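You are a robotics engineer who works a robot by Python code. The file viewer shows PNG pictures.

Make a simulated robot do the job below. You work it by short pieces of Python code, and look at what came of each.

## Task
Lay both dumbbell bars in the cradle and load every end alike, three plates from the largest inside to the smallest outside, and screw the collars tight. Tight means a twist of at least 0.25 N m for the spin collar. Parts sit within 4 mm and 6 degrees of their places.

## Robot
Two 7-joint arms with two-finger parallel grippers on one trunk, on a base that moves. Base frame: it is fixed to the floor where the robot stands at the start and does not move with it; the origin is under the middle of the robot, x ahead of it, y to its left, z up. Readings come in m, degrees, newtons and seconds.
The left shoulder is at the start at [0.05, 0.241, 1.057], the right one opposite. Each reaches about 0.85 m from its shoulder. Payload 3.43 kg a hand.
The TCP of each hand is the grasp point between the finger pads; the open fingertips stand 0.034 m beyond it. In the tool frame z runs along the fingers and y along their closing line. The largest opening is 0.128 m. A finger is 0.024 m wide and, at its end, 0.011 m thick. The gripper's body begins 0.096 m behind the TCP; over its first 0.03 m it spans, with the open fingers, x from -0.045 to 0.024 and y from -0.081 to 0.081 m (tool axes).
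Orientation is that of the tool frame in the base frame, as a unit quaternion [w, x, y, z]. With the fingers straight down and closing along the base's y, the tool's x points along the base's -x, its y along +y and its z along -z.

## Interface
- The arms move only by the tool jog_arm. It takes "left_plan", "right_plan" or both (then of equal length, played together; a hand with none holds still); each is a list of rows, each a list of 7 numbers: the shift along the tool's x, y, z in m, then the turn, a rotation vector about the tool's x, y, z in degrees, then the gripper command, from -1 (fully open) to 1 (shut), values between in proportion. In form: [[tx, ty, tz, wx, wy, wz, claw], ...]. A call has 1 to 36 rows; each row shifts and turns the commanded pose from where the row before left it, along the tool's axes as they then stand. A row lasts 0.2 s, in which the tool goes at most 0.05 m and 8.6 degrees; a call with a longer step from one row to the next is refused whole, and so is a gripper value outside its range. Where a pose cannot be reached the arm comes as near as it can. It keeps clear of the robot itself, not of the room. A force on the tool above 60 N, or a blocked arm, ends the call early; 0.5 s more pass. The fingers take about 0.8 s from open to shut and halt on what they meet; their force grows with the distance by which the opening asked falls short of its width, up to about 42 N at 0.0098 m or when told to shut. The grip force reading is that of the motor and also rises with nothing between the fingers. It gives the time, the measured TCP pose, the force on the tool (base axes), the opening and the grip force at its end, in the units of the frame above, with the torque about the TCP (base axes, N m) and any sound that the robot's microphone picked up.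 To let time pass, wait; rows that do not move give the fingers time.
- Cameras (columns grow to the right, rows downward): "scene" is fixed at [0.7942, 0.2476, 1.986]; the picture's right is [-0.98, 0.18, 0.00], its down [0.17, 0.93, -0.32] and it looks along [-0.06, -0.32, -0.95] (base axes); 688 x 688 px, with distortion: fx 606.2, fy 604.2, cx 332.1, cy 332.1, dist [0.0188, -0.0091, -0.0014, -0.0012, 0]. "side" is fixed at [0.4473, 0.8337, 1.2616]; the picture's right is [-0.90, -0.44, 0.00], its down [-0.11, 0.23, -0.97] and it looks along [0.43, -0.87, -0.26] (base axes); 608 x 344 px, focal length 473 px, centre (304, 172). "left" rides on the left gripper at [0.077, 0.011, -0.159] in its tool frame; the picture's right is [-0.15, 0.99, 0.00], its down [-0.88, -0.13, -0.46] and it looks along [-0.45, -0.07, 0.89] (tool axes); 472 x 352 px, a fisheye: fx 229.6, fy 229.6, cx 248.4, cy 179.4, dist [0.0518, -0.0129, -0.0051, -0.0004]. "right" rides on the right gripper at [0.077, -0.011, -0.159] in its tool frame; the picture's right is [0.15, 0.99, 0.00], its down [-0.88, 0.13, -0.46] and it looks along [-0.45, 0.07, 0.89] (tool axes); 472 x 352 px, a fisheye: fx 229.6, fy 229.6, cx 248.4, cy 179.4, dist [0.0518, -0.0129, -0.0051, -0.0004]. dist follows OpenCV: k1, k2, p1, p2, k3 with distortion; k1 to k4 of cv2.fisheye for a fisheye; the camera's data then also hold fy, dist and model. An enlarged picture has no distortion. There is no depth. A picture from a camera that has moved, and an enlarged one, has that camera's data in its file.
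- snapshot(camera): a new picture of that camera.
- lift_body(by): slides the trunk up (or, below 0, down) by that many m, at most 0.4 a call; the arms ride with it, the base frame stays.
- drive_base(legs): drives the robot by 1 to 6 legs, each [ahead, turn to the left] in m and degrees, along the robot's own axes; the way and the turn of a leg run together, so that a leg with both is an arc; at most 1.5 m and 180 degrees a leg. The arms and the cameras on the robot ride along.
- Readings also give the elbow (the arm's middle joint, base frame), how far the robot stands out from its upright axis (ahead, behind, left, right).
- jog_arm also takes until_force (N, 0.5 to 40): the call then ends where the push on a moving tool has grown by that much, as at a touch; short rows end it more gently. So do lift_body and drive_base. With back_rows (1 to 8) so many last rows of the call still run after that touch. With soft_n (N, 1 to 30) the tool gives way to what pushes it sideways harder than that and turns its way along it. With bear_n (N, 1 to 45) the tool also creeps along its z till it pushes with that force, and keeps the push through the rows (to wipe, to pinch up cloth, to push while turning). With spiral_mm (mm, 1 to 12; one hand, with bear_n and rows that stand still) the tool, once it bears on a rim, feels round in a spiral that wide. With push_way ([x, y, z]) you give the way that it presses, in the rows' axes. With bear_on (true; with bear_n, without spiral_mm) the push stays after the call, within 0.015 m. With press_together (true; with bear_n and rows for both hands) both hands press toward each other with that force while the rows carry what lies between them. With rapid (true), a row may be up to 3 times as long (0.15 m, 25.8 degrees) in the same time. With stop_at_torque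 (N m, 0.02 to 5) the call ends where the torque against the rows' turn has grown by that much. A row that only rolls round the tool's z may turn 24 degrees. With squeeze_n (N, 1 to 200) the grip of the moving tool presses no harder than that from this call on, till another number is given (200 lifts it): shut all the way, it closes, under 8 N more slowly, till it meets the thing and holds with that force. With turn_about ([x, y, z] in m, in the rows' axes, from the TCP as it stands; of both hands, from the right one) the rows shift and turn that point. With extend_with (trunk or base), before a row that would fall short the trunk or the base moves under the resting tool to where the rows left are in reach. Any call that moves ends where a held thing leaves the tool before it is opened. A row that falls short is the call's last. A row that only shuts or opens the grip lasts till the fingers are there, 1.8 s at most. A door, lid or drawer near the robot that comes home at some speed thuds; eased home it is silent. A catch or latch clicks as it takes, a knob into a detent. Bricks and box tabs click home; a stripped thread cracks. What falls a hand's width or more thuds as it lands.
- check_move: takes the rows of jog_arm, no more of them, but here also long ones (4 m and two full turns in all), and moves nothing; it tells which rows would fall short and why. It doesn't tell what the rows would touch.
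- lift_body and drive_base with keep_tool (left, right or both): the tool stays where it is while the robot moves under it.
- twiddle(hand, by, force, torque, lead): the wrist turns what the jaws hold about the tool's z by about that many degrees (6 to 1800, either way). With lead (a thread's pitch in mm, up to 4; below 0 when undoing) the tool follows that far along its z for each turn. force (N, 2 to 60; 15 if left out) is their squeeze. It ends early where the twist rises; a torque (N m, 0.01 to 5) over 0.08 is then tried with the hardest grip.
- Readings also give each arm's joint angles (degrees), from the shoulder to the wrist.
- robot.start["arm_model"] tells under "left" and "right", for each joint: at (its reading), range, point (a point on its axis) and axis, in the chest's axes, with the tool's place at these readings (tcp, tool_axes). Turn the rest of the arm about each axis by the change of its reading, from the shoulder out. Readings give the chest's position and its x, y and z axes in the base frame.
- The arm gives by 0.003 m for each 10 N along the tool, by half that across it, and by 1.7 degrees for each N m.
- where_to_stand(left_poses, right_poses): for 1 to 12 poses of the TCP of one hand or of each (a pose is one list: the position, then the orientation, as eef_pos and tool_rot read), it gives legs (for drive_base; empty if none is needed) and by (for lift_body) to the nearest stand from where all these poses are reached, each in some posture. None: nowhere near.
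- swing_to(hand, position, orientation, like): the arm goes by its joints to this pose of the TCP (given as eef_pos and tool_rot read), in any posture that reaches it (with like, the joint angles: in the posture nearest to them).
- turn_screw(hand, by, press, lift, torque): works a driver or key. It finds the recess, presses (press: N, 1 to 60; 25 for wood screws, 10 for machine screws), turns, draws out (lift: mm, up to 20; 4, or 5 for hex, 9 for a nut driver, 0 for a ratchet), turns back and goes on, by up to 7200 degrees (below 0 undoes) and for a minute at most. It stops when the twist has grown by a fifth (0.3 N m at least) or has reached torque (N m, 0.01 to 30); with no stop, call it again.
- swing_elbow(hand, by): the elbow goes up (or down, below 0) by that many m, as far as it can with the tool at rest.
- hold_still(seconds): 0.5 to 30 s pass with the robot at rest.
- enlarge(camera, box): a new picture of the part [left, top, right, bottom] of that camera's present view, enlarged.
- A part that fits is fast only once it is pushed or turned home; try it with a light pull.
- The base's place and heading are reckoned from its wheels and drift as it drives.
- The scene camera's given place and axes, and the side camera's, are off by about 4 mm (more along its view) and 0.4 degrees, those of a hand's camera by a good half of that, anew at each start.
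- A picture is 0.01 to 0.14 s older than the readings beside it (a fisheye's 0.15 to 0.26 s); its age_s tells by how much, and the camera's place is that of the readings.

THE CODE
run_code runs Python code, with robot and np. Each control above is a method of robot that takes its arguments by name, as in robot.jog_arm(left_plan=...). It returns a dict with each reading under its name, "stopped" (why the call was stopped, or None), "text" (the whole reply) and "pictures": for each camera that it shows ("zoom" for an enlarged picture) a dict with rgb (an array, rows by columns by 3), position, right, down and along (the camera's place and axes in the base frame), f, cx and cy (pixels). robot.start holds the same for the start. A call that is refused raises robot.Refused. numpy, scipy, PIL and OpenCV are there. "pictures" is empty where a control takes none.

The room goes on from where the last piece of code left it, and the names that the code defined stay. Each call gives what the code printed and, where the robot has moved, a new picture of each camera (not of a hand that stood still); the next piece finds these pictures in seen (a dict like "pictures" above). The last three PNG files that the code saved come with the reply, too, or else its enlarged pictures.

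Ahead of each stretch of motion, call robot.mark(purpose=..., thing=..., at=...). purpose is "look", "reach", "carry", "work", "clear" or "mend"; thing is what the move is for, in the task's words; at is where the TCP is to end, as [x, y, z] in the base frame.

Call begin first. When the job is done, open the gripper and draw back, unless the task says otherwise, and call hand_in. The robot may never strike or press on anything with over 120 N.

Request:
begin()

```text
The code runs in /workdir/runs/start0.
time_s: 0.0
left_eef_pos: [0.437, 0.0468, 1.205]
left_tool_rot: [0.001, 0.0, 1.0, -0.001]
left_ft_force: [0.0, -0.7, -0.3]
left_ft_torque: [-0.02, -0.01, -0.01]
left_finger_gap: 0.1279
left_gripper_force: 0.0
left_joint angles: [142.6, 0.9, -110.4, 44.6, -39.3, 115.2, -134.3]
left_elbow: [0.2437, 0.2289, 1.2995]
right_eef_pos: [0.3578, -0.2576, 1.2074]
right_tool_rot: [0.0, 0.001, 1.0, 0.0]
right_ft_force: [0.0, -0.4, 0.1]
right_ft_torque: [-0.03, -0.03, -0.01]
right_finger_gap: 0.1281
right_gripper_force: 0.2
right_joint angles: [-13.5, 146.7, 47.9, 79.9, 145.0, -112.2, 33.8]
right_elbow: [0.1209, -0.3983, 1.3144]
trunk travel left (down, up): [-0.229, 0.172]
robot x, y, heading: [-0.0004, 0.001, 0.1]
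stands out: [0.486, 0.28, 0.3, 0.474]
chest position: [-0.0001, -0.0006, 1.0575]
chest axes: [[1.0, 0.0, 0.0], [0.0, 1.0, 0.0], [0.0, 0.0, 1.0]]
at 0 s; pictures: scene, right, left, side
```

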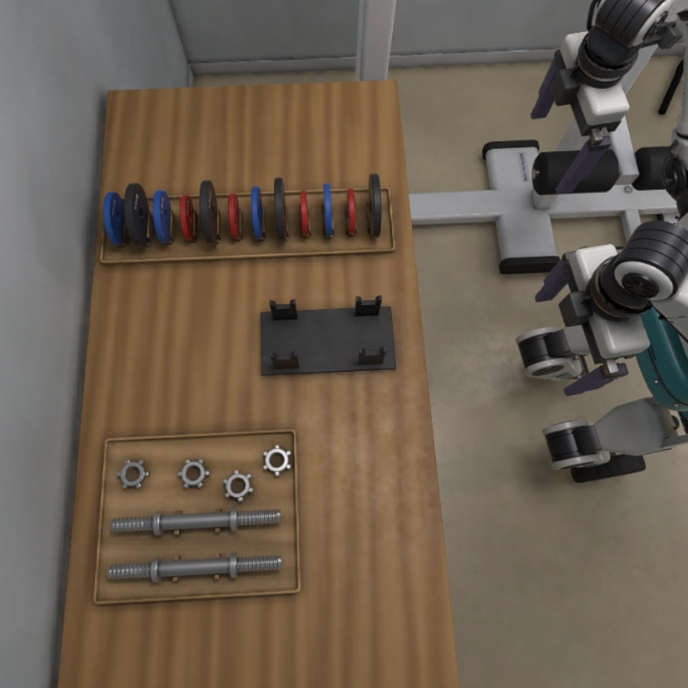

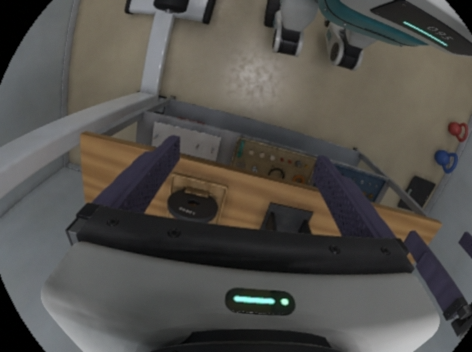

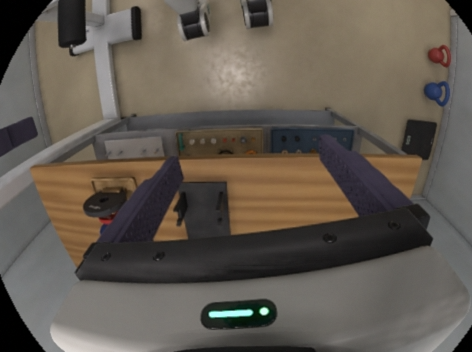

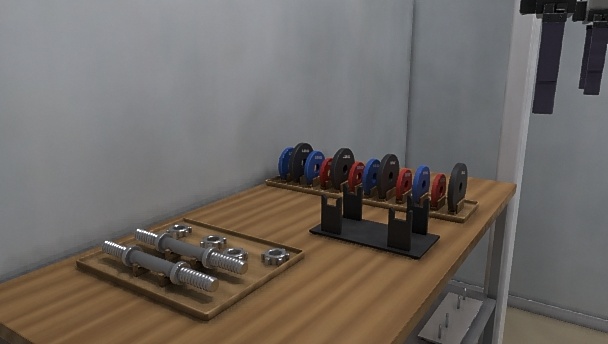

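```python
import json
print(robot.start.keys())
for k,v in robot.start.items():
    if k not in('pictures','text'): print(k,v)
for c,p in robot.start['pictures'].items():
    print(c,{k:v for k,v in p.items() if k!='rgb'})
from PIL import Image
r=robot.enlarge(camera='scene',box=[85,150,255,320]); z1=r['pictures']['zoom']; Image.fromarray(z1['rgb']).save('a.png')
print({k:v for k,v in z1.items() if k!='rgb'}, z1['rgb'].shape)
r=robot.enlarge(camera='scene',box=[240,150,410,320]); z2=r['pictures']['zoom']; Image.fromarray(z2['rgb']).save('b.png')
r=robot.enlarge(camera='scene',box=[245,260,410,425]); z3=r['pictures']['zoom']; Image.fromarray(z3['rgb']).save('c.png')
```

```text
dict_keys(['stopped', 'text', 'time_s', 'left_eef_pos', 'left_tool_rot', 'left_ft_force', 'left_ft_torque', 'left_finger_gap', 'left_gripper_force', 'left_joint angles', 'left_elbow', 'right_eef_pos', 'right_tool_rot', 'right_ft_force', 'right_ft_torque', 'right_finger_gap', 'right_gripper_force', 'right_joint angles', 'right_elbow', 'trunk travel left (down, up)', 'robot x, y, heading', 'stands out', 'chest position', 'chest axes', 'pictures', 'arm_model'])
stopped None
time_s 0.0
left_eef_pos [0.437, 0.0468, 1.205]
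left_tool_rot [0.001, 0.0, 1.0, -0.001]
left_ft_force [0.0, -0.7, -0.3]
left_ft_torque [-0.02, -0.01, -0.01]
left_finger_gap 0.1279
left_gripper_force 0.0
left_joint angles [142.6, 0.9, -110.4, 44.6, -39.3, 115.2, -134.3]
left_elbow [0.2437, 0.2289, 1.2995]
right_eef_pos [0.3578, -0.2576, 1.2074]
right_tool_rot [0.0, 0.001, 1.0, 0.0]
right_ft_force [0.0, -0.4, 0.1]
right_ft_torque [-0.03, -0.03, -0.01]
right_finger_gap 0.1281
right_gripper_force 0.2
right_joint angles [-13.5, 146.7, 47.9, 79.9, 145.0, -112.2, 33.8]
right_elbow [0.1209, -0.3983, 1.3144]
trunk travel left (down, up) [-0.229, 0.172]
robot x, y, heading [-0.0004, 0.001, 0.1]
stands out [0.486, 0.28, 0.3, 0.474]
chest position [-0.0001, -0.0006, 1.0575]
chest axes [[1.0, 0.0, 0.0], [0.0, 1.0, 0.0], [0.0, 0.0, 1.0]]
arm_model {'left': {'at': [142.64, 0.93, -110.36, 44.6, -39.32, 115.16, -134.28], 'range': [[-66.0, 170.0], [-23.0, 147.0], [-147.0, 147.0], [2.0, 144.0], [-164.0, 164.0], [-115.0, 115.0], [-172.0, 172.0]], 'point': [[0.05, 0.1767, 0.0], [0.05, 0.2411, 0.0], [0.1064, 0.2427, 0.0739], [0.2438, 0.2274, 0.2424], [0.309, 0.179, 0.2973], [0.438, 0.047, 0.3843], [0.4381, 0.047, 0.3293]], 'axis': [[0.0, -1.0, 0.0], [-0.7949, 0.0, 0.6068], [-0.6067, -0.0163, -0.7948], [0.7418, 0.3479, -0.5733], [-0.6327, 0.6466, -0.4262], [0.7148, 0.6993, -0.0001], [-0.0007, 0.0009, 1.0]], 'slides': [False, False, False, False, False, False, False], 'tcp': [0.4382, 0.0468, 0.1483], 'tool_axes': [[-1.0, -0.0016, -0.0007], [-0.0016, 1.0, -0.0009], [0.0007, -0.0009, -1.0]]}, 'right': {'at': [-13.45, 146.67, 47.87, 79.93, 144.99, -112.2, 33.82], 'range': [[-66.0, 170.0], [-23.0, 147.0], [-147.0, 147.0], [2.0, 144.0], [-164.0, 164.0], [-115.0, 115.0], [-172.0, 172.0]], 'point': [[0.05, -0.1768, 0.0], [0.05, -0.2412, 0.0], [0.0681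, -0.2922, 0.0756], [0.1252, -0.3991, 0.2567], [0.2003, -0.3627, 0.3082], [0.3573, -0.2578, 0.3855], [0.3573, -0.2578, 0.3305]], 'axis': [[0.0, -1.0, 0.0], [-0.9726, 0.0, 0.2326], [0.1944, -0.5494, 0.8126], [-0.6356, 0.5605, 0.5309], [0.7697, 0.5141, 0.3786], [0.5554, -0.8316, 0.0001], [0.0007, 0.0004, -1.0]], 'slides': [False, False, False, False, False, False, False], 'tcp': [0.3575, -0.2577, 0.1495], 'tool_axes': [[-1.0, 0.0014, -0.0007], [0.0014, 1.0, 0.0004], [0.0007, 0.0004, -1.0]]}}
scene {'position': array([0.7942, 0.2476, 1.986 ]), 'right': array([-0.9843,  0.1767,  0.    ]), 'down': array([ 0.1673,  0.9315, -0.323 ]), 'along': array([-0.0571, -0.318 , -0.9464]), 'f': 606.2, 'cx': 332.1, 'cy': 332.1, 'fy': 604.2, 'dist': array([ 0.0188, -0.0091, -0.0014, -0.0012,  0.    ]), 'model': 'radial', 'age_s': 0.058}
right {'position': array([ 0.2801, -0.2682,  1.3649]), 'right': array([-0.1457,  0.9893,  0.0013]), 'down': array([0.8809, 0.1291, 0.4554]), 'along': array([ 0.4503,  0.0676, -0.8903]), 'f': 229.6, 'cx': 248.4, 'cy': 179.4, 'fy': 229.6, 'dist': array([ 0.0518, -0.0129, -0.0051, -0.0004]), 'model': 'fisheye', 'age_s': 0.253}
left {'position': array([0.3615, 0.0567, 1.3651]), 'right': array([ 0.1455,  0.9894, -0.0013]), 'down': array([ 0.8808, -0.129 ,  0.4556]), 'along': array([ 0.4506, -0.0675, -0.8902]), 'f': 229.6, 'cx': 248.4, 'cy': 179.4, 'fy': 229.6, 'dist': array([ 0.0518, -0.0129, -0.0051, -0.0004]), 'model': 'fisheye', 'age_s': 0.233}
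side {'position': array([0.4473, 0.8337, 1.2616]), 'right': array([-0.8975, -0.441 ,  0.    ]), 'down': array([-0.114,  0.232, -0.966]), 'along': array([ 0.426 , -0.867 , -0.2584]), 'f': 472.6, 'cx': 304.0, 'cy': 172.0, 'age_s': 0.063}
{'position': array([0.7942, 0.2476, 1.986 ]), 'right': array([-0.9843,  0.1767,  0.    ]), 'down': array([ 0.1673,  0.9315, -0.323 ]), 'along': array([-0.0571, -0.318 , -0.9464]), 'f': 2451.3, 'cx': 996.5, 'cy': 736.2, 'age_s': 0.058} (688, 688, 3)
at 0 s; pictures: a.png, b.png, c.png
```

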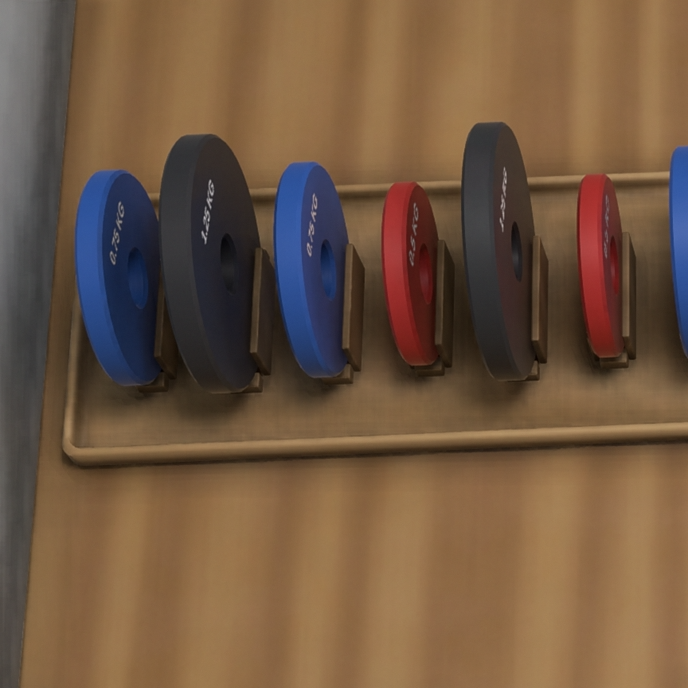

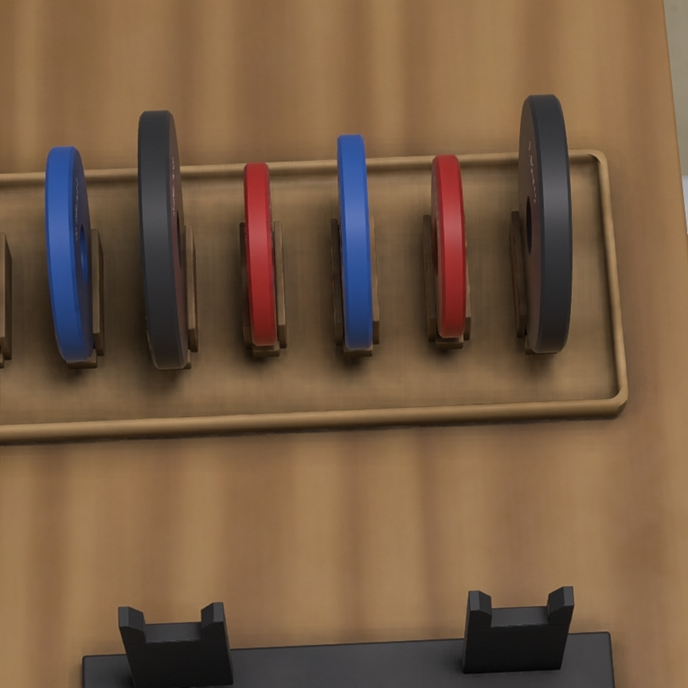

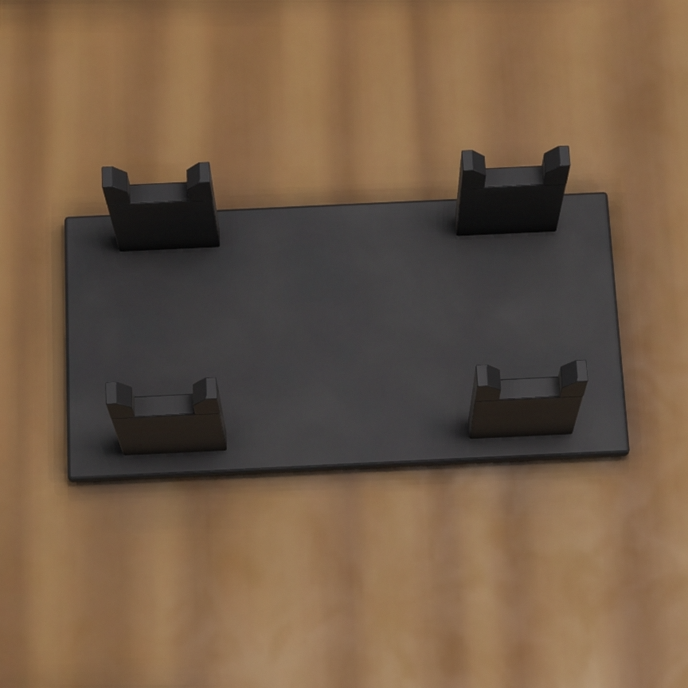

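```python
Z={}
def zoom(cam,box,name,save=True):
    r=robot.enlarge(camera=cam,box=box); z=r['pictures']['zoom']; Z[name]=z
    if save: Image.fromarray(z['rgb']).save(name+'.png')
    print(name,{k:v for k,v in z.items() if k in('f','cx','cy')}, z['rgb'].shape)
    return z
Z['a']=z1;Z['b']=z2;Z['c']=z3
zoom('scene',[90,420,310,640],'tray')
zoom('side',[70,200,310,330],'stray')
zoom('side',[290,150,490,270],'scr')
```

```text
tray {'f': 1894.1, 'cx': 754.7, 'cy': -275.2} (688, 688, 3)
stray {'f': 1197.2, 'cx': 592.8, 'cy': -63.6} (344, 608, 3)
scr {'f': 1354.7, 'cx': 57.5, 'cy': 63.1} (344, 608, 3)
at 0 s; pictures: tray.png, stray.png, scr.png
```

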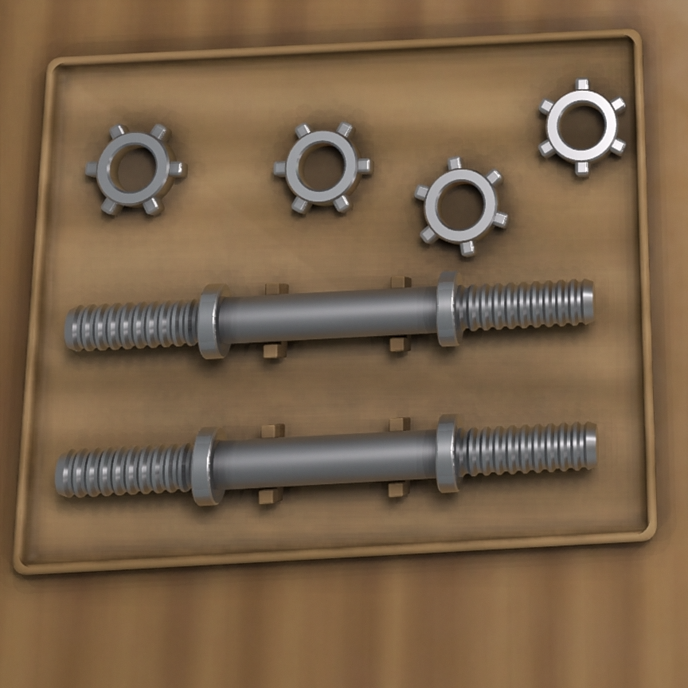

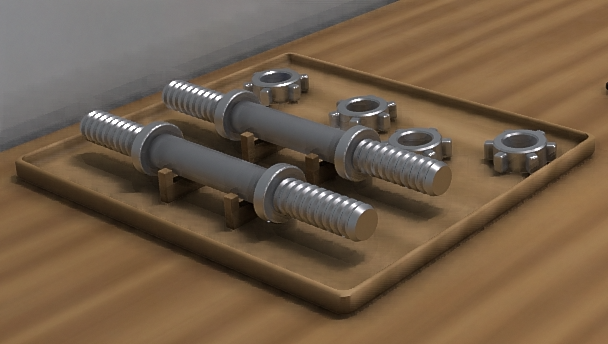

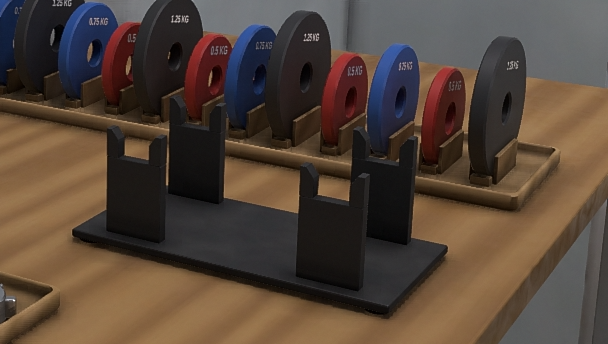

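```python
import cv2
from scipy.spatial.transform import Rotation as Rot
from scipy.optimize import least_squares
np.set_printoptions(precision=4,suppress=True,linewidth=150)
def camR(c): return np.array([c['right'],c['down'],c['along']],float)
def proj(c,P):
    P=np.atleast_2d(np.array(P,float)); q=(P-np.array(c['position']))@camR(c).T
    x=q[:,0]/q[:,2]; y=q[:,1]/q[:,2]
    m=c.get('model'); fx=c['f']; fy=c.get('fy',fx)
    if m=='fisheye':
        r=np.hypot(q[:,0],q[:,1]); th=np.arctan2(r,q[:,2]); k=c['dist']
        td=th*(1+k[0]*th**2+k[1]*th**4+k[2]*th**6+k[3]*th**8)
        x=q[:,0]/np.maximum(r,1e-12)*td; y=q[:,1]/np.maximum(r,1e-12)*td
    elif m=='radial':
        k1,k2,p1,p2,k3=c['dist']; r2=x*x+y*y; s=1+k1*r2+k2*r2**2+k3*r2**3
        x,y=x*s+2*p1*x*y+p2*(r2+2*x*x), y*s+p1*(r2+2*y*y)+2*p2*x*y
    return np.stack([fx*x+c['cx'],fy*y+c['cy']],1)
def ray(c,uv):
    m=c.get('model'); fx=c['f']; fy=c.get('fy',fx)
    x=(uv[0]-c['cx'])/fx; y=(uv[1]-c['cy'])/fy
    if m=='fisheye':
        td=np.hypot(x,y); k=c['dist']; th=td
        for _ in range(30): th=td/(1+k[0]*th**2+k[1]*th**4+k[2]*th**6+k[3]*th**8)
        d=np.array([x/td*np.sin(th),y/td*np.sin(th),np.cos(th)])
    elif m=='radial':
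        K=np.array([[fx,0,c['cx']],[0,fy,c['cy']],[0,0,1]])
        u=cv2.undistortPoints(np.array([[uv]],float),K,np.array(c['dist'],float))[0,0]; d=np.array([u[0],u[1],1])
    else: d=np.array([x,y,1.])
    d=camR(c).T@d
    return np.array(c['position'],float),d/np.linalg.norm(d)
def onz(c,uv,z):
    o,d=ray(c,uv); return o+d*(z-o[2])/d[2]
def tri(*obs):
    A=np.zeros((3,3)); b=np.zeros(3); rs=[]
    for c,uv in obs:
        o,d=ray(c,uv); M=np.eye(3)-np.outer(d,d); A+=M; b+=M@o; rs.append((o,M))
    P=np.linalg.solve(A,b)
    return P,[round(float(np.linalg.norm(M@(P-o))),4) for o,M in rs]
zoom('scene',[252,280,366,394],'c1')
zoom('side',[300,178,402,236],'s1')
zoom('side',[355,190,457,262],'s2')
```

```text
c1 {'f': 3644.0, 'cx': 482.4, 'cy': 314.2} (688, 688, 3)
s1 {'f': 2802.8, 'cx': 25.2, 'cy': -35.6} (344, 608, 3)
s2 {'f': 2257.8, 'cx': -183.3, 'cy': -86.0} (344, 608, 3)
at 0 s; pictures: c1.png, s1.png, s2.png
```

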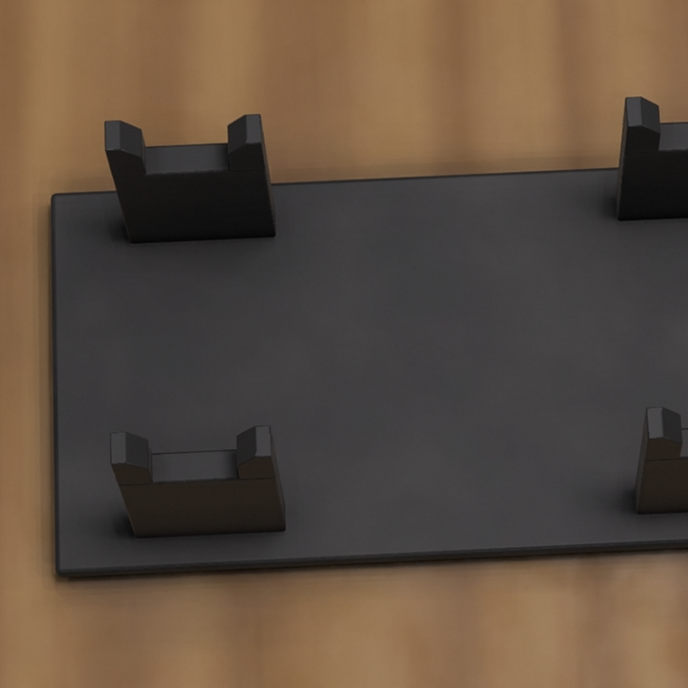

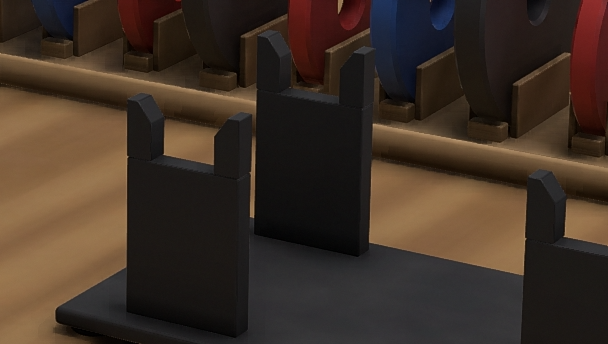

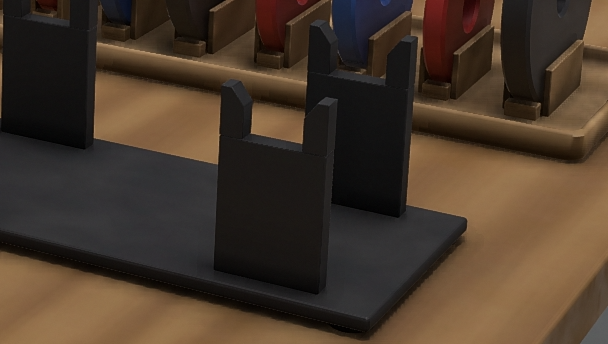

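```python
T=lambda n,*o: print(n,*tri(*[(Z[k],uv) for k,uv in o]))
T('post far+y bottom L',('c1',(135,536)),('s1',(127,313)))
T('post far+y bottom R',('c1',(285,530)),('s1',(235,336)))
T('post far+y top L',('c1',(111,462)),('s1',(127,99)))
T('post far+y top R',('c1',(272,456)),('s1',(238,119)))
T('post far+y notch L',('c1',(151,482)),('s1',(150,161)))
T('post far+y notch R',('c1',(240,479)),('s1',(215,174)))
T('post far-y bottom L',('c1',(130,242)),('s1',(254,235)))
T('post far-y bottom R',('c1',(275,236)),('s1',(358,256)))
T('post near+y bottom L',('c',(469,437)),('s2',(214,269)))
T('post near+y bottom R',('c',(574,433)),('s2',(319,293)))
T('post near-y bottom R',('c',(556,231)),('s2',(399,217)))
T('base ++',('c',(68,480)),('scr',(72,232)))
T('base -+',('c',(628,452)),('scr',(387,308)))
T('base --',('c',(607,193)),('scr',(447,246)))
T('collar4',('tray',(582,125)),('stray',(520,140)))
T('collar3',('tray',(461,204)),('stray',(415,137)))
T('collar2',('tray',(322,165)),('stray',(364,104)))
T('collar1',('tray',(134,168)),('stray',(275,77)))
T('bar1 near end',('tray',(594,301)),('stray',(442,180)))
T('bar2 near end',('tray',(597,446)),('stray',(366,224)))
T('tray corner -+',('tray',(652,536)),('stray',(344,296)))
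T('tray corner --',('tray',(636,34)),('stray',(591,138)))
T('tray corner ++',('tray',(18,570)),('stray',(17,160)))
T('tray corner +-',('tray',(52,62)),('stray',(289,54)))
zoom('side',[262,132,372,200],'sp1');zoom('side',[370,145,490,225],'sp2')
```

```text
post far+y bottom L [ 0.85   -0.0764  0.8586] [0.0012, 0.0012]
post far+y bottom R [ 0.8027 -0.0693  0.8606] [0.0015, 0.0015]
post far+y top L [ 0.85   -0.0755  0.9442] [0.0017, 0.0017]
post far+y top R [ 0.8026 -0.0684  0.9453] [0.0018, 0.0018]
post far+y notch L [ 0.84   -0.0741  0.9218] [0.0015, 0.0015]
post far+y notch R [ 0.8128 -0.0704  0.922 ] [0.0011, 0.0011]
post far-y bottom L [ 0.8373 -0.1756  0.859 ] [0.0016, 0.0016]
post far-y bottom R [ 0.7901 -0.1688  0.8601] [0.0016, 0.0016]
post near+y bottom L [ 0.6909 -0.0556  0.8602] [0.0013, 0.0013]
post near+y bottom R [ 0.6431 -0.0485  0.8615] [0.0016, 0.0016]
post near-y bottom R [ 0.6311 -0.148   0.861 ] [0.0015, 0.0015]
base ++ [ 0.8769 -0.0692  0.8561] [0.0012, 0.0012]
base -+ [ 0.6201 -0.036   0.8583] [0.0018, 0.0018]
base -- [ 0.6034 -0.1631  0.8596] [0.002, 0.002]
collar4 [0.8698 0.0977 0.8734] [0.0012, 0.0012]
collar3 [0.9444 0.1296 0.8739] [0.0013, 0.0013]
collar2 [1.02   0.0936 0.8735] [0.0008, 0.0008]
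collar1 [1.1274 0.0764 0.8722] [0.0015, 0.0015]
bar1 near end [0.8767 0.1957 0.8821] [0.001, 0.001]
bar2 near end [0.8862 0.2707 0.8824] [0.0008, 0.0008]
tray corner -+ [0.8653 0.322  0.8642] [0.001, 0.001]
tray corner -- [0.8319 0.0496 0.8631] [0.0021, 0.0021]
tray corner ++ [1.2069 0.2777 0.8628] [0.0004, 0.0004]
tray corner +- [1.1735 0.0044 0.8617] [0.0011, 0.0011]
sp1 {'f': 2390.6, 'cx': 238.2, 'cy': 202.4} (344, 608, 3)
sp2 {'f': 2032.0, 'cx': -237.8, 'cy': 116.1} (344, 608, 3)
at 0 s; pictures: sp1.png, sp2.png
```

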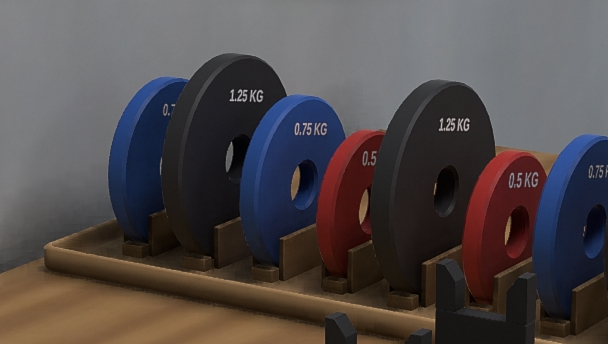

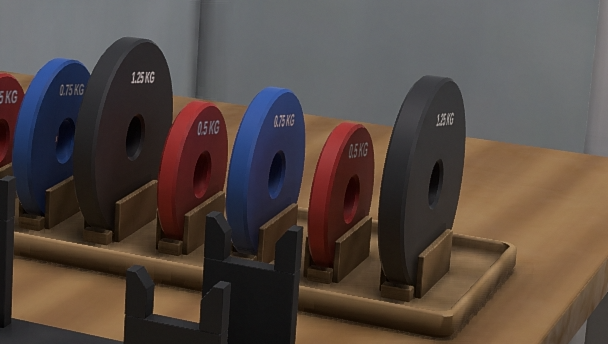

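```python
S0=robot.start['pictures']
for n in('left','right'):
    Image.fromarray(S0[n]['rgb']).resize((1416,1056),Image.LANCZOS).save(n+'0.png')
zoom('scene',[380,0,688,520],'floor')
sc=S0['scene']
for uv in [(398,81),(412,220),(425,360),(443,540),(457,686),(107,91),(60,686)]: print(uv,onz(sc,uv,0.85))
for uv in [(517,340),(523,375),(542,430),(550,468)]: print('caster',uv,onz(sc,uv,0.06),onz(sc,uv,0.12))
for uv in [(482,148),(499,272),(558,270),(412,195),(412,222)]: print('gym',uv,onz(sc,uv,0.04))
```

```text
floor {'f': 803.0, 'cx': 213.0, 'cy': 438.3} (688, 688, 3)
(398, 81) [ 0.4684 -0.7086  0.85  ]
(412, 220) [ 0.5152 -0.3512  0.85  ]
(425, 360) [ 0.5576 -0.0453  0.85  ]
(443, 540) [0.6013 0.2848 0.85  ]
(457, 686) [0.6322 0.5102 0.85  ]
(107, 91) [ 1.1264 -0.7961  0.85  ]
(60, 686) [1.2733 0.3937 0.85  ]
caster (517, 340) [ 0.0751 -0.2626  0.06  ] [ 0.0975 -0.2467  0.12  ]
caster (523, 375) [ 0.0888 -0.1422  0.06  ] [ 0.1108 -0.13    0.12  ]
caster (542, 430) [0.0796 0.0433 0.06  ] [0.1019 0.0497 0.12  ]
caster (550, 468) [0.0893 0.1623 0.06  ] [0.1113 0.165  0.12  ]
gym (482, 148) [-0.0104 -1.0306  0.04  ]
gym (499, 272) [ 0.061  -0.5225  0.04  ]
gym (558, 270) [-0.1443 -0.493   0.04  ]
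gym (412, 195) [ 0.2937 -0.8793  0.04  ]
gym (412, 222) [ 0.318  -0.7701  0.04  ]
at 0 s; pictures: left0.png, right0.png, floor.png
```

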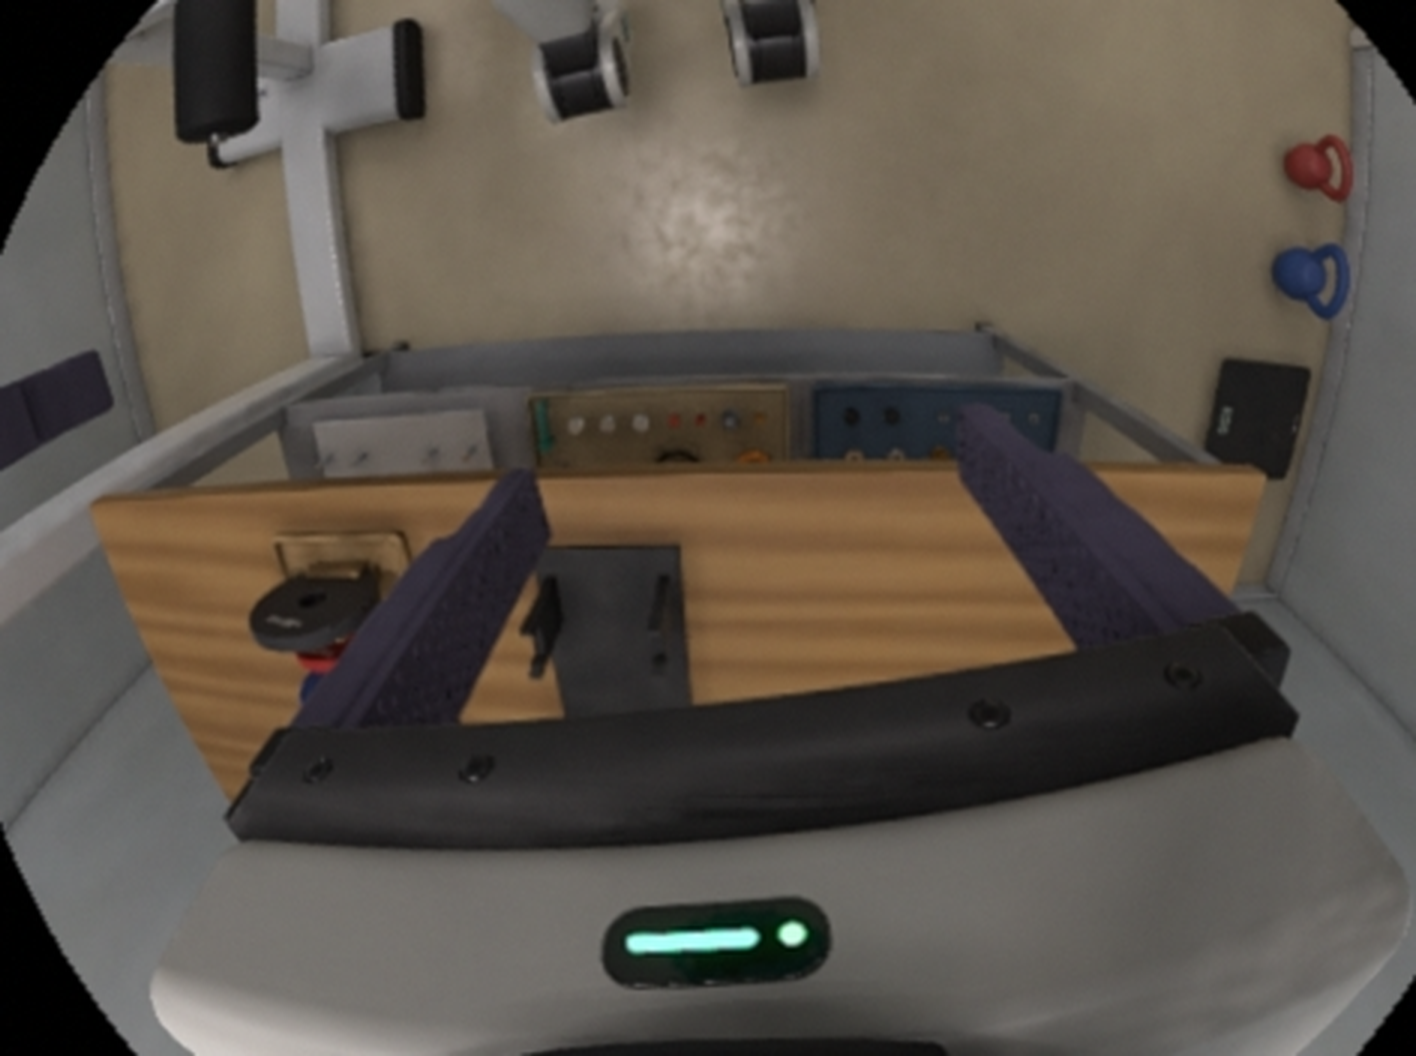

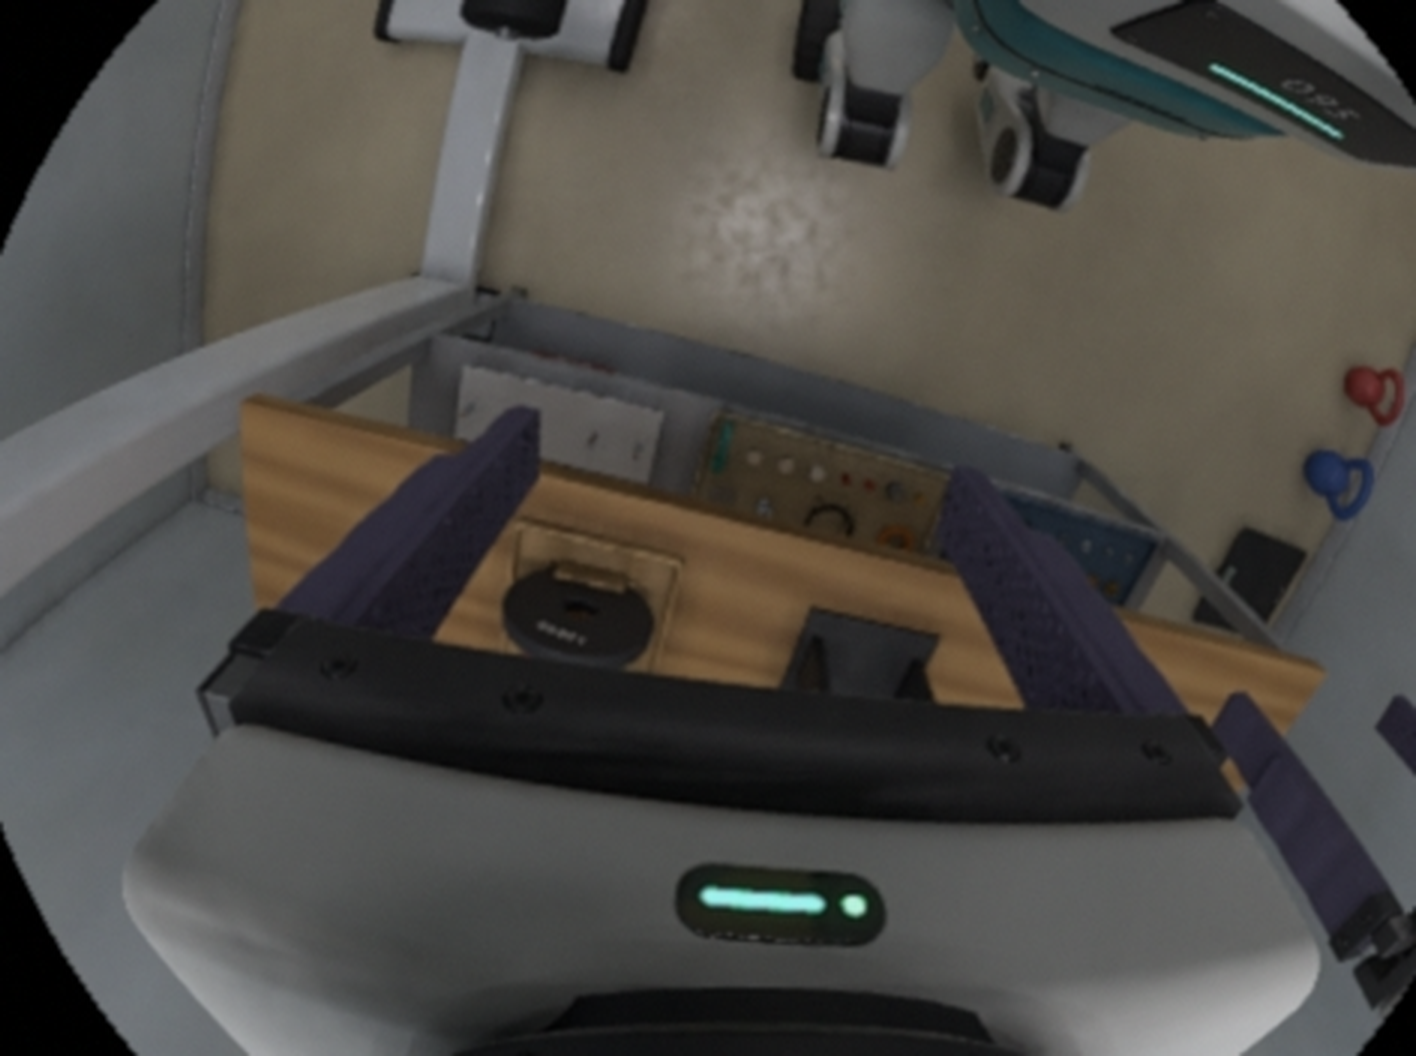

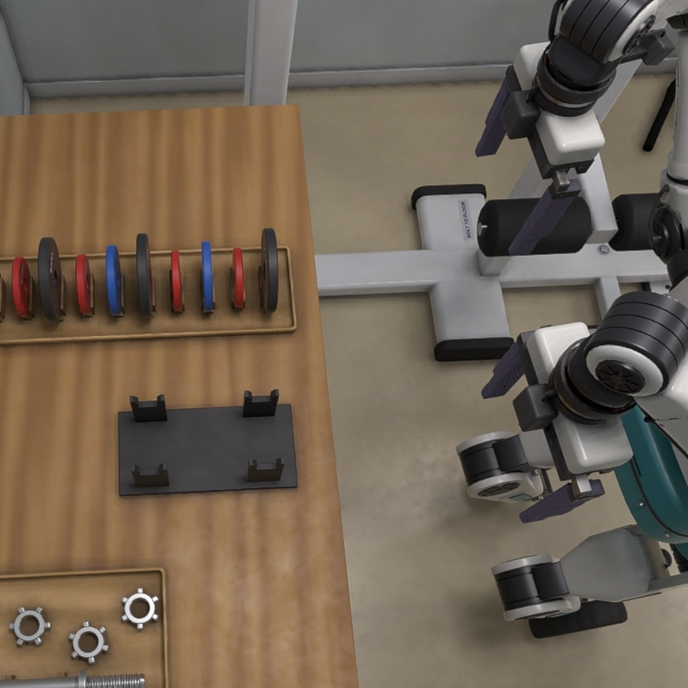

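```python
L0,R0=S0['left'],S0['right']
d3=lambda a,b:((a+.5)/3-.5,(b+.5)/3-.5)
print('knee R',tri((sc,(522,352)),(L0,d3(585,117)),(R0,d3(860,162))))
print('knee L',tri((sc,(547,447)),(L0,d3(778,80)),(R0,d3(1030,200))))
print('mid shelf L corner',tri((L0,d3(1070,382)),(R0,d3(1163,540))))
print('mid shelf R corner',tri((L0,d3(290,405)),(R0,d3(432,335))))
print('foot L',tri((L0,d3(980,325)),(R0,d3(1065,445))))
print('foot R',tri((L0,d3(402,345)),(R0,d3(520,292))))
print('low shelf L',tri((L0,d3(990,333)),(R0,d3(1075,458))))
print('tray wood corner',tri((L0,d3(530,397)),(R0,d3(720,410))))
print('table corner R',tri((L0,d3(95,502)),(R0,d3(245,402)),(sc,(398,81))))
print('table corner L',tri((L0,d3(1263,474)),(R0,d3(1325,672))))
print('cradle base -+',tri((L0,d3(680,547)),(R0,d3(937,634))))
print('rack corner -+',tri((L0,d3(404,535)),(R0,d3(682,562))), tri((Z['b'],(625,403)),(Z['sp2'],(447,318))))
print('rack corner --',tri((L0,d3(277,541)),(R0,d3(518,524))), tri((Z['b'],(602,153)),(Z['sp2'],(514,246))))
print('rack corner ++',tri((Z['a'],(68,452)),(Z['sp1'],(46,247))))
print(robot.where_to_stand(right_poses=[[1.13,-0.45,0.92,0,0,1,0]]))
print(robot.where_to_stand(left_poses=[[1.127,0.076,0.89,0,0,1,0]]))
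```

```text
knee R (array([ 0.1969, -0.1327,  0.4096]), [0.0049, 0.0025, 0.0073])
knee L (array([0.1889, 0.1248, 0.3733]), [0.007, 0.0016, 0.0064])
mid shelf L corner (array([0.6357, 0.4759, 0.4684]), [0.0002, 0.0002])
mid shelf R corner (array([ 0.489 , -0.6793,  0.4523]), [0.0003, 0.0003])
foot L (array([0.6297, 0.4831, 0.032 ]), [0.0026, 0.0026])
foot R (array([ 0.483 , -0.679 ,  0.0419]), [0.0013, 0.0013])
low shelf L (array([0.6368, 0.4841, 0.0891]), [0.0012, 0.0012])
tray wood corner (array([ 0.5458, -0.2647,  0.4865]), [0.0057, 0.0057])
table corner R (array([ 0.4701, -0.7021,  0.8486]), [0.0017, 0.0045, 0.006])
table corner L (array([0.6276, 0.5245, 0.8406]), [0.0016, 0.0016])
cradle base -+ (array([ 0.6182, -0.0382,  0.8484]), [0.0037, 0.0037])
rack corner -+ (array([ 0.5678, -0.2805,  0.8583]), [0.002, 0.002]) (array([ 0.5712, -0.282 ,  0.8641]), [0.0023, 0.0023])
rack corner -- (array([ 0.5505, -0.4216,  0.8626]), [0.0025, 0.0025]) (array([ 0.5527, -0.4261,  0.8652]), [0.0022, 0.0022])
rack corner ++ (array([ 1.1617, -0.3608,  0.8627]), [0.0015, 0.0015])
{'stopped': None, 'text': 'legs: None\nby: None', 'legs': None, 'by': None, 'pictures': {}}
{'stopped': None, 'text': 'legs: None\nby: None', 'legs': None, 'by': None, 'pictures': {}}
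at 0 s; pictures: scene, side
```

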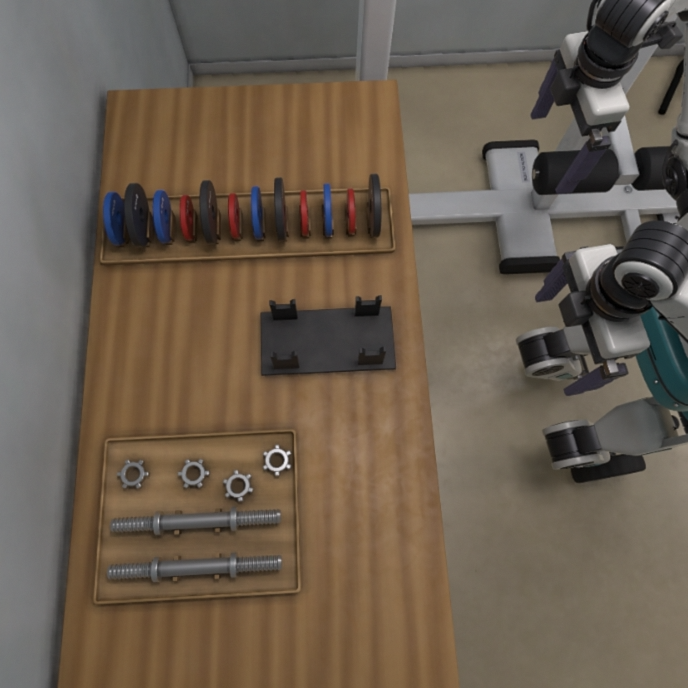

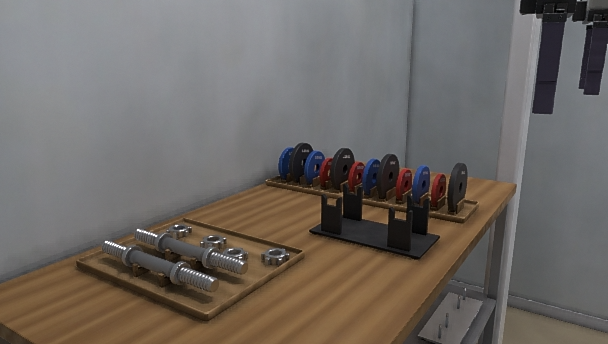

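```python
TH=np.radians(-7.45)
U=np.array([np.cos(TH),np.sin(TH),0]);V=np.array([-np.sin(TH),np.cos(TH),0]);W=np.array([0,0,1.])
RT=np.stack([U,V,W],1)
tt=lambda P:RT.T@np.array(P)
bb=lambda p:RT@np.array(p)
zoom('scene',[296,160,410,274],'p1');zoom('scene',[195,160,309,274],'p2');zoom('scene',[95,165,209,279],'p3')
for n,P in dict(h1=tri((Z['b'],(528,228)),(Z['sp2'],(437,184)))[0],h8=tri((Z['a'],(517,252)),(Z['sp1'],(446,191)))[0],h9=tri((Z['a'],(426,275)),(Z['sp1'],(369,205)))[0],
  h10=tri((Z['a'],(329,270)),(Z['sp1'],(304,185)))[0],h11=tri((Z['a'],(228,263)),(Z['sp1'],(238,158)))[0],h7=tri((Z['a'],(617,265)),(Z['sp1'],(517,233)))[0],h6=tri((Z['b'],(86,253)),(Z['sp2'],(65,141)))[0]).items(): print(n,P,tt(P))
```

```text
p1 {'f': 3659.9, 'cx': 217.8, 'cy': 1039.7} (688, 688, 3)
p2 {'f': 3654.7, 'cx': 825.5, 'cy': 1038.2} (688, 688, 3)
p3 {'f': 3657.3, 'cx': 1425.7, 'cy': 1007.4} (688, 688, 3)
h1 [ 0.6005 -0.3643  0.9135] [ 0.6427 -0.2834  0.9135]
h8 [ 0.9202 -0.4018  0.9162] [ 0.9645 -0.2791  0.9162]
h9 [ 0.9686 -0.4057  0.9012] [ 1.013  -0.2767  0.9012]
h10 [ 1.0147 -0.4144  0.9059] [ 1.0599 -0.2794  0.9059]
h11 [ 1.0615 -0.4211  0.9157] [ 1.1071 -0.2799  0.9157]
h7 [ 0.8742 -0.3961  0.8986] [ 0.9182 -0.2794  0.8986]
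h6 [ 0.8272 -0.39    0.9068] [ 0.8707 -0.2794  0.9068]
at 0 s; pictures: p1.png, p2.png, p3.png
```

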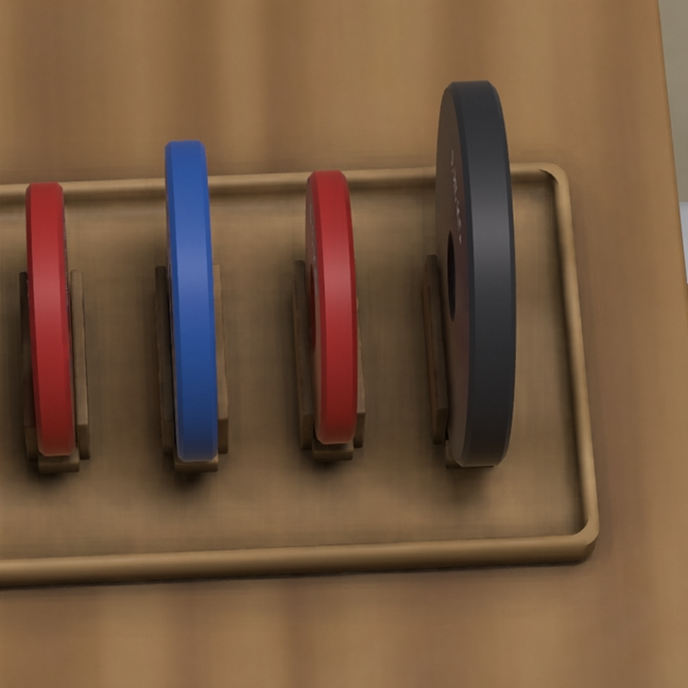

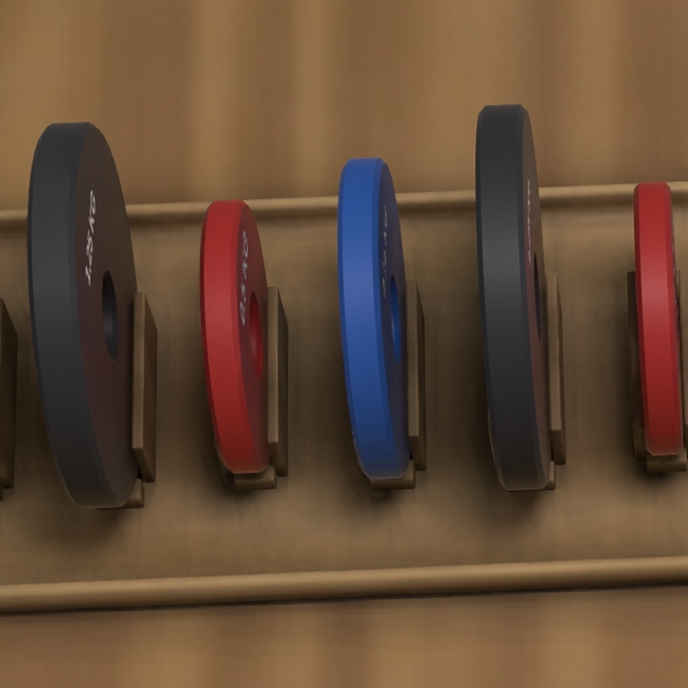

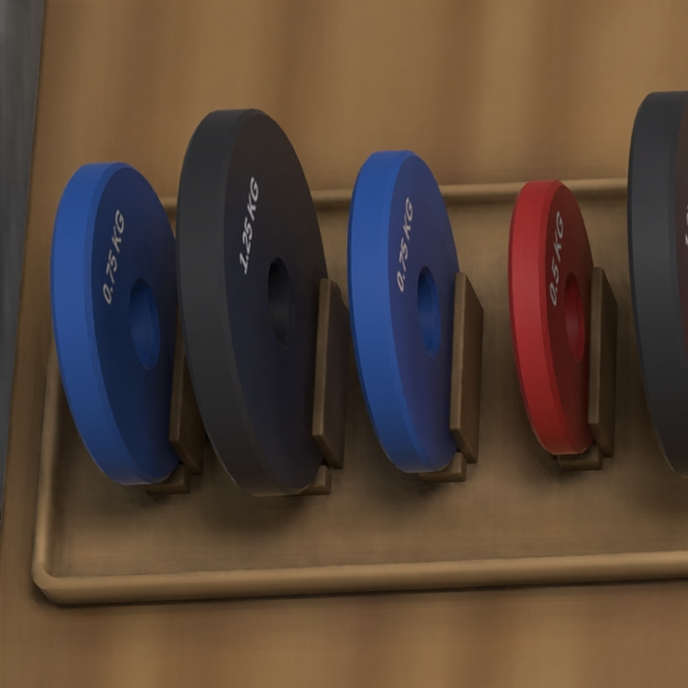

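```python
def tray_(c,uv):
    o,d=ray(c,uv); return tt(o),tt(d)
def onplane(c,uv,ax,val):
    o,d=tray_(c,uv); return o+d*(val-o[ax])/d[ax]
def diam(c,top,bot,zc):
    o,d1=tray_(c,top); _,d2=tray_(c,bot)
    a=d1[1:]/np.linalg.norm(d1[1:]); b=d2[1:]/np.linalg.norm(d2[1:]); m=(a+b); m/=np.linalg.norm(m)
    t=(zc-o[2])/m[1]; ctr=o[1:]+m*t; r=t*np.sin(np.arccos(a@b)/2)
    return ctr,2*r
for n,k,top,bot,zc in [('K1','p1',(473,81),(478,466),.915),('R2','p1',(328,171),(336,443),.899),('B3','p1',(185,141),(197,460),.906),('R4','p1',(44,183),(57,455),.899),
   ('K5','p2',(503,104),(520,490),.915),('B6','p2',(363,158),(383,479),.906),('R7','p2',(228,200),(243,473),.899),('K8','p2',(68,122),(100,508),.915),
   ('R9','p3',(543,181),(566,454),.899),('B10','p3',(393,150),(420,472),.906),('K11','p3',(236,109),(272,496),.915),('B12','p3',(103,163),(137,485),.906)]:
    c,D=diam(Z[k],top,bot,zc); print(n,c,round(D,4), 'u',onplane(Z[k],top,2,zc+D/2*0.42)[0].round(4),onplane(Z[k],bot,2,zc-D/2*0.42)[0].round(4))
for n,k,a,b,z in [('B3','p1',(169,290),(213,290),.955),('R4','p1',(29,300),(68,300),.942),('K5','p2',(476,260),(530,260),.975)]:
    print(n,onplane(Z[k],a,2,z),onplane(Z[k],b,2,z))
# bars and collars
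zoom('scene',[100,485,214,599],'t1');zoom('scene',[190,485,304,599],'t2');zoom('scene',[185,415,299,529],'t3')
```

```text
K1 [-0.2812  0.915 ] 0.1253 u 0.638 0.6409
R2 [-0.2805  0.899 ] 0.0898 u 0.6864 0.6873
B3 [-0.281  0.906] 0.1047 u 0.734 0.7346
R4 [-0.2804  0.899 ] 0.0898 u 0.7818 0.7817
K5 [-0.2812  0.915 ] 0.1257 u 0.8294 0.8304
B6 [-0.2808  0.906 ] 0.1054 u 0.8774 0.8766
R7 [-0.2803  0.899 ] 0.0901 u 0.9238 0.9242
K8 [-0.2811  0.915 ] 0.1257 u 0.9731 0.9705
R9 [-0.2801  0.899 ] 0.0901 u 1.0189 1.0173
B10 [-0.2807  0.906 ] 0.1055 u 1.0665 1.0651
K11 [-0.2808  0.915 ] 0.1257 u 1.115 1.1127
B12 [-0.2804  0.906 ] 0.1055 u 1.1624 1.1596
B3 [ 0.7421 -0.2571  0.955 ] [ 0.7281 -0.2564  0.955 ]
R4 [ 0.7874 -0.2632  0.942 ] [ 0.7748 -0.2626  0.942 ]
K5 [ 0.8366 -0.2604  0.975 ] [ 0.8196 -0.2596  0.975 ]
t1 {'f': 3654.7, 'cx': 1394.9, 'cy': -922.8} (688, 688, 3)
t2 {'f': 3654.7, 'cx': 855.3, 'cy': -923.8} (688, 688, 3)
t3 {'f': 3646.7, 'cx': 884.6, 'cy': -499.9} (688, 688, 3)
at 0 s; pictures: t1.png, t2.png, t3.png
```

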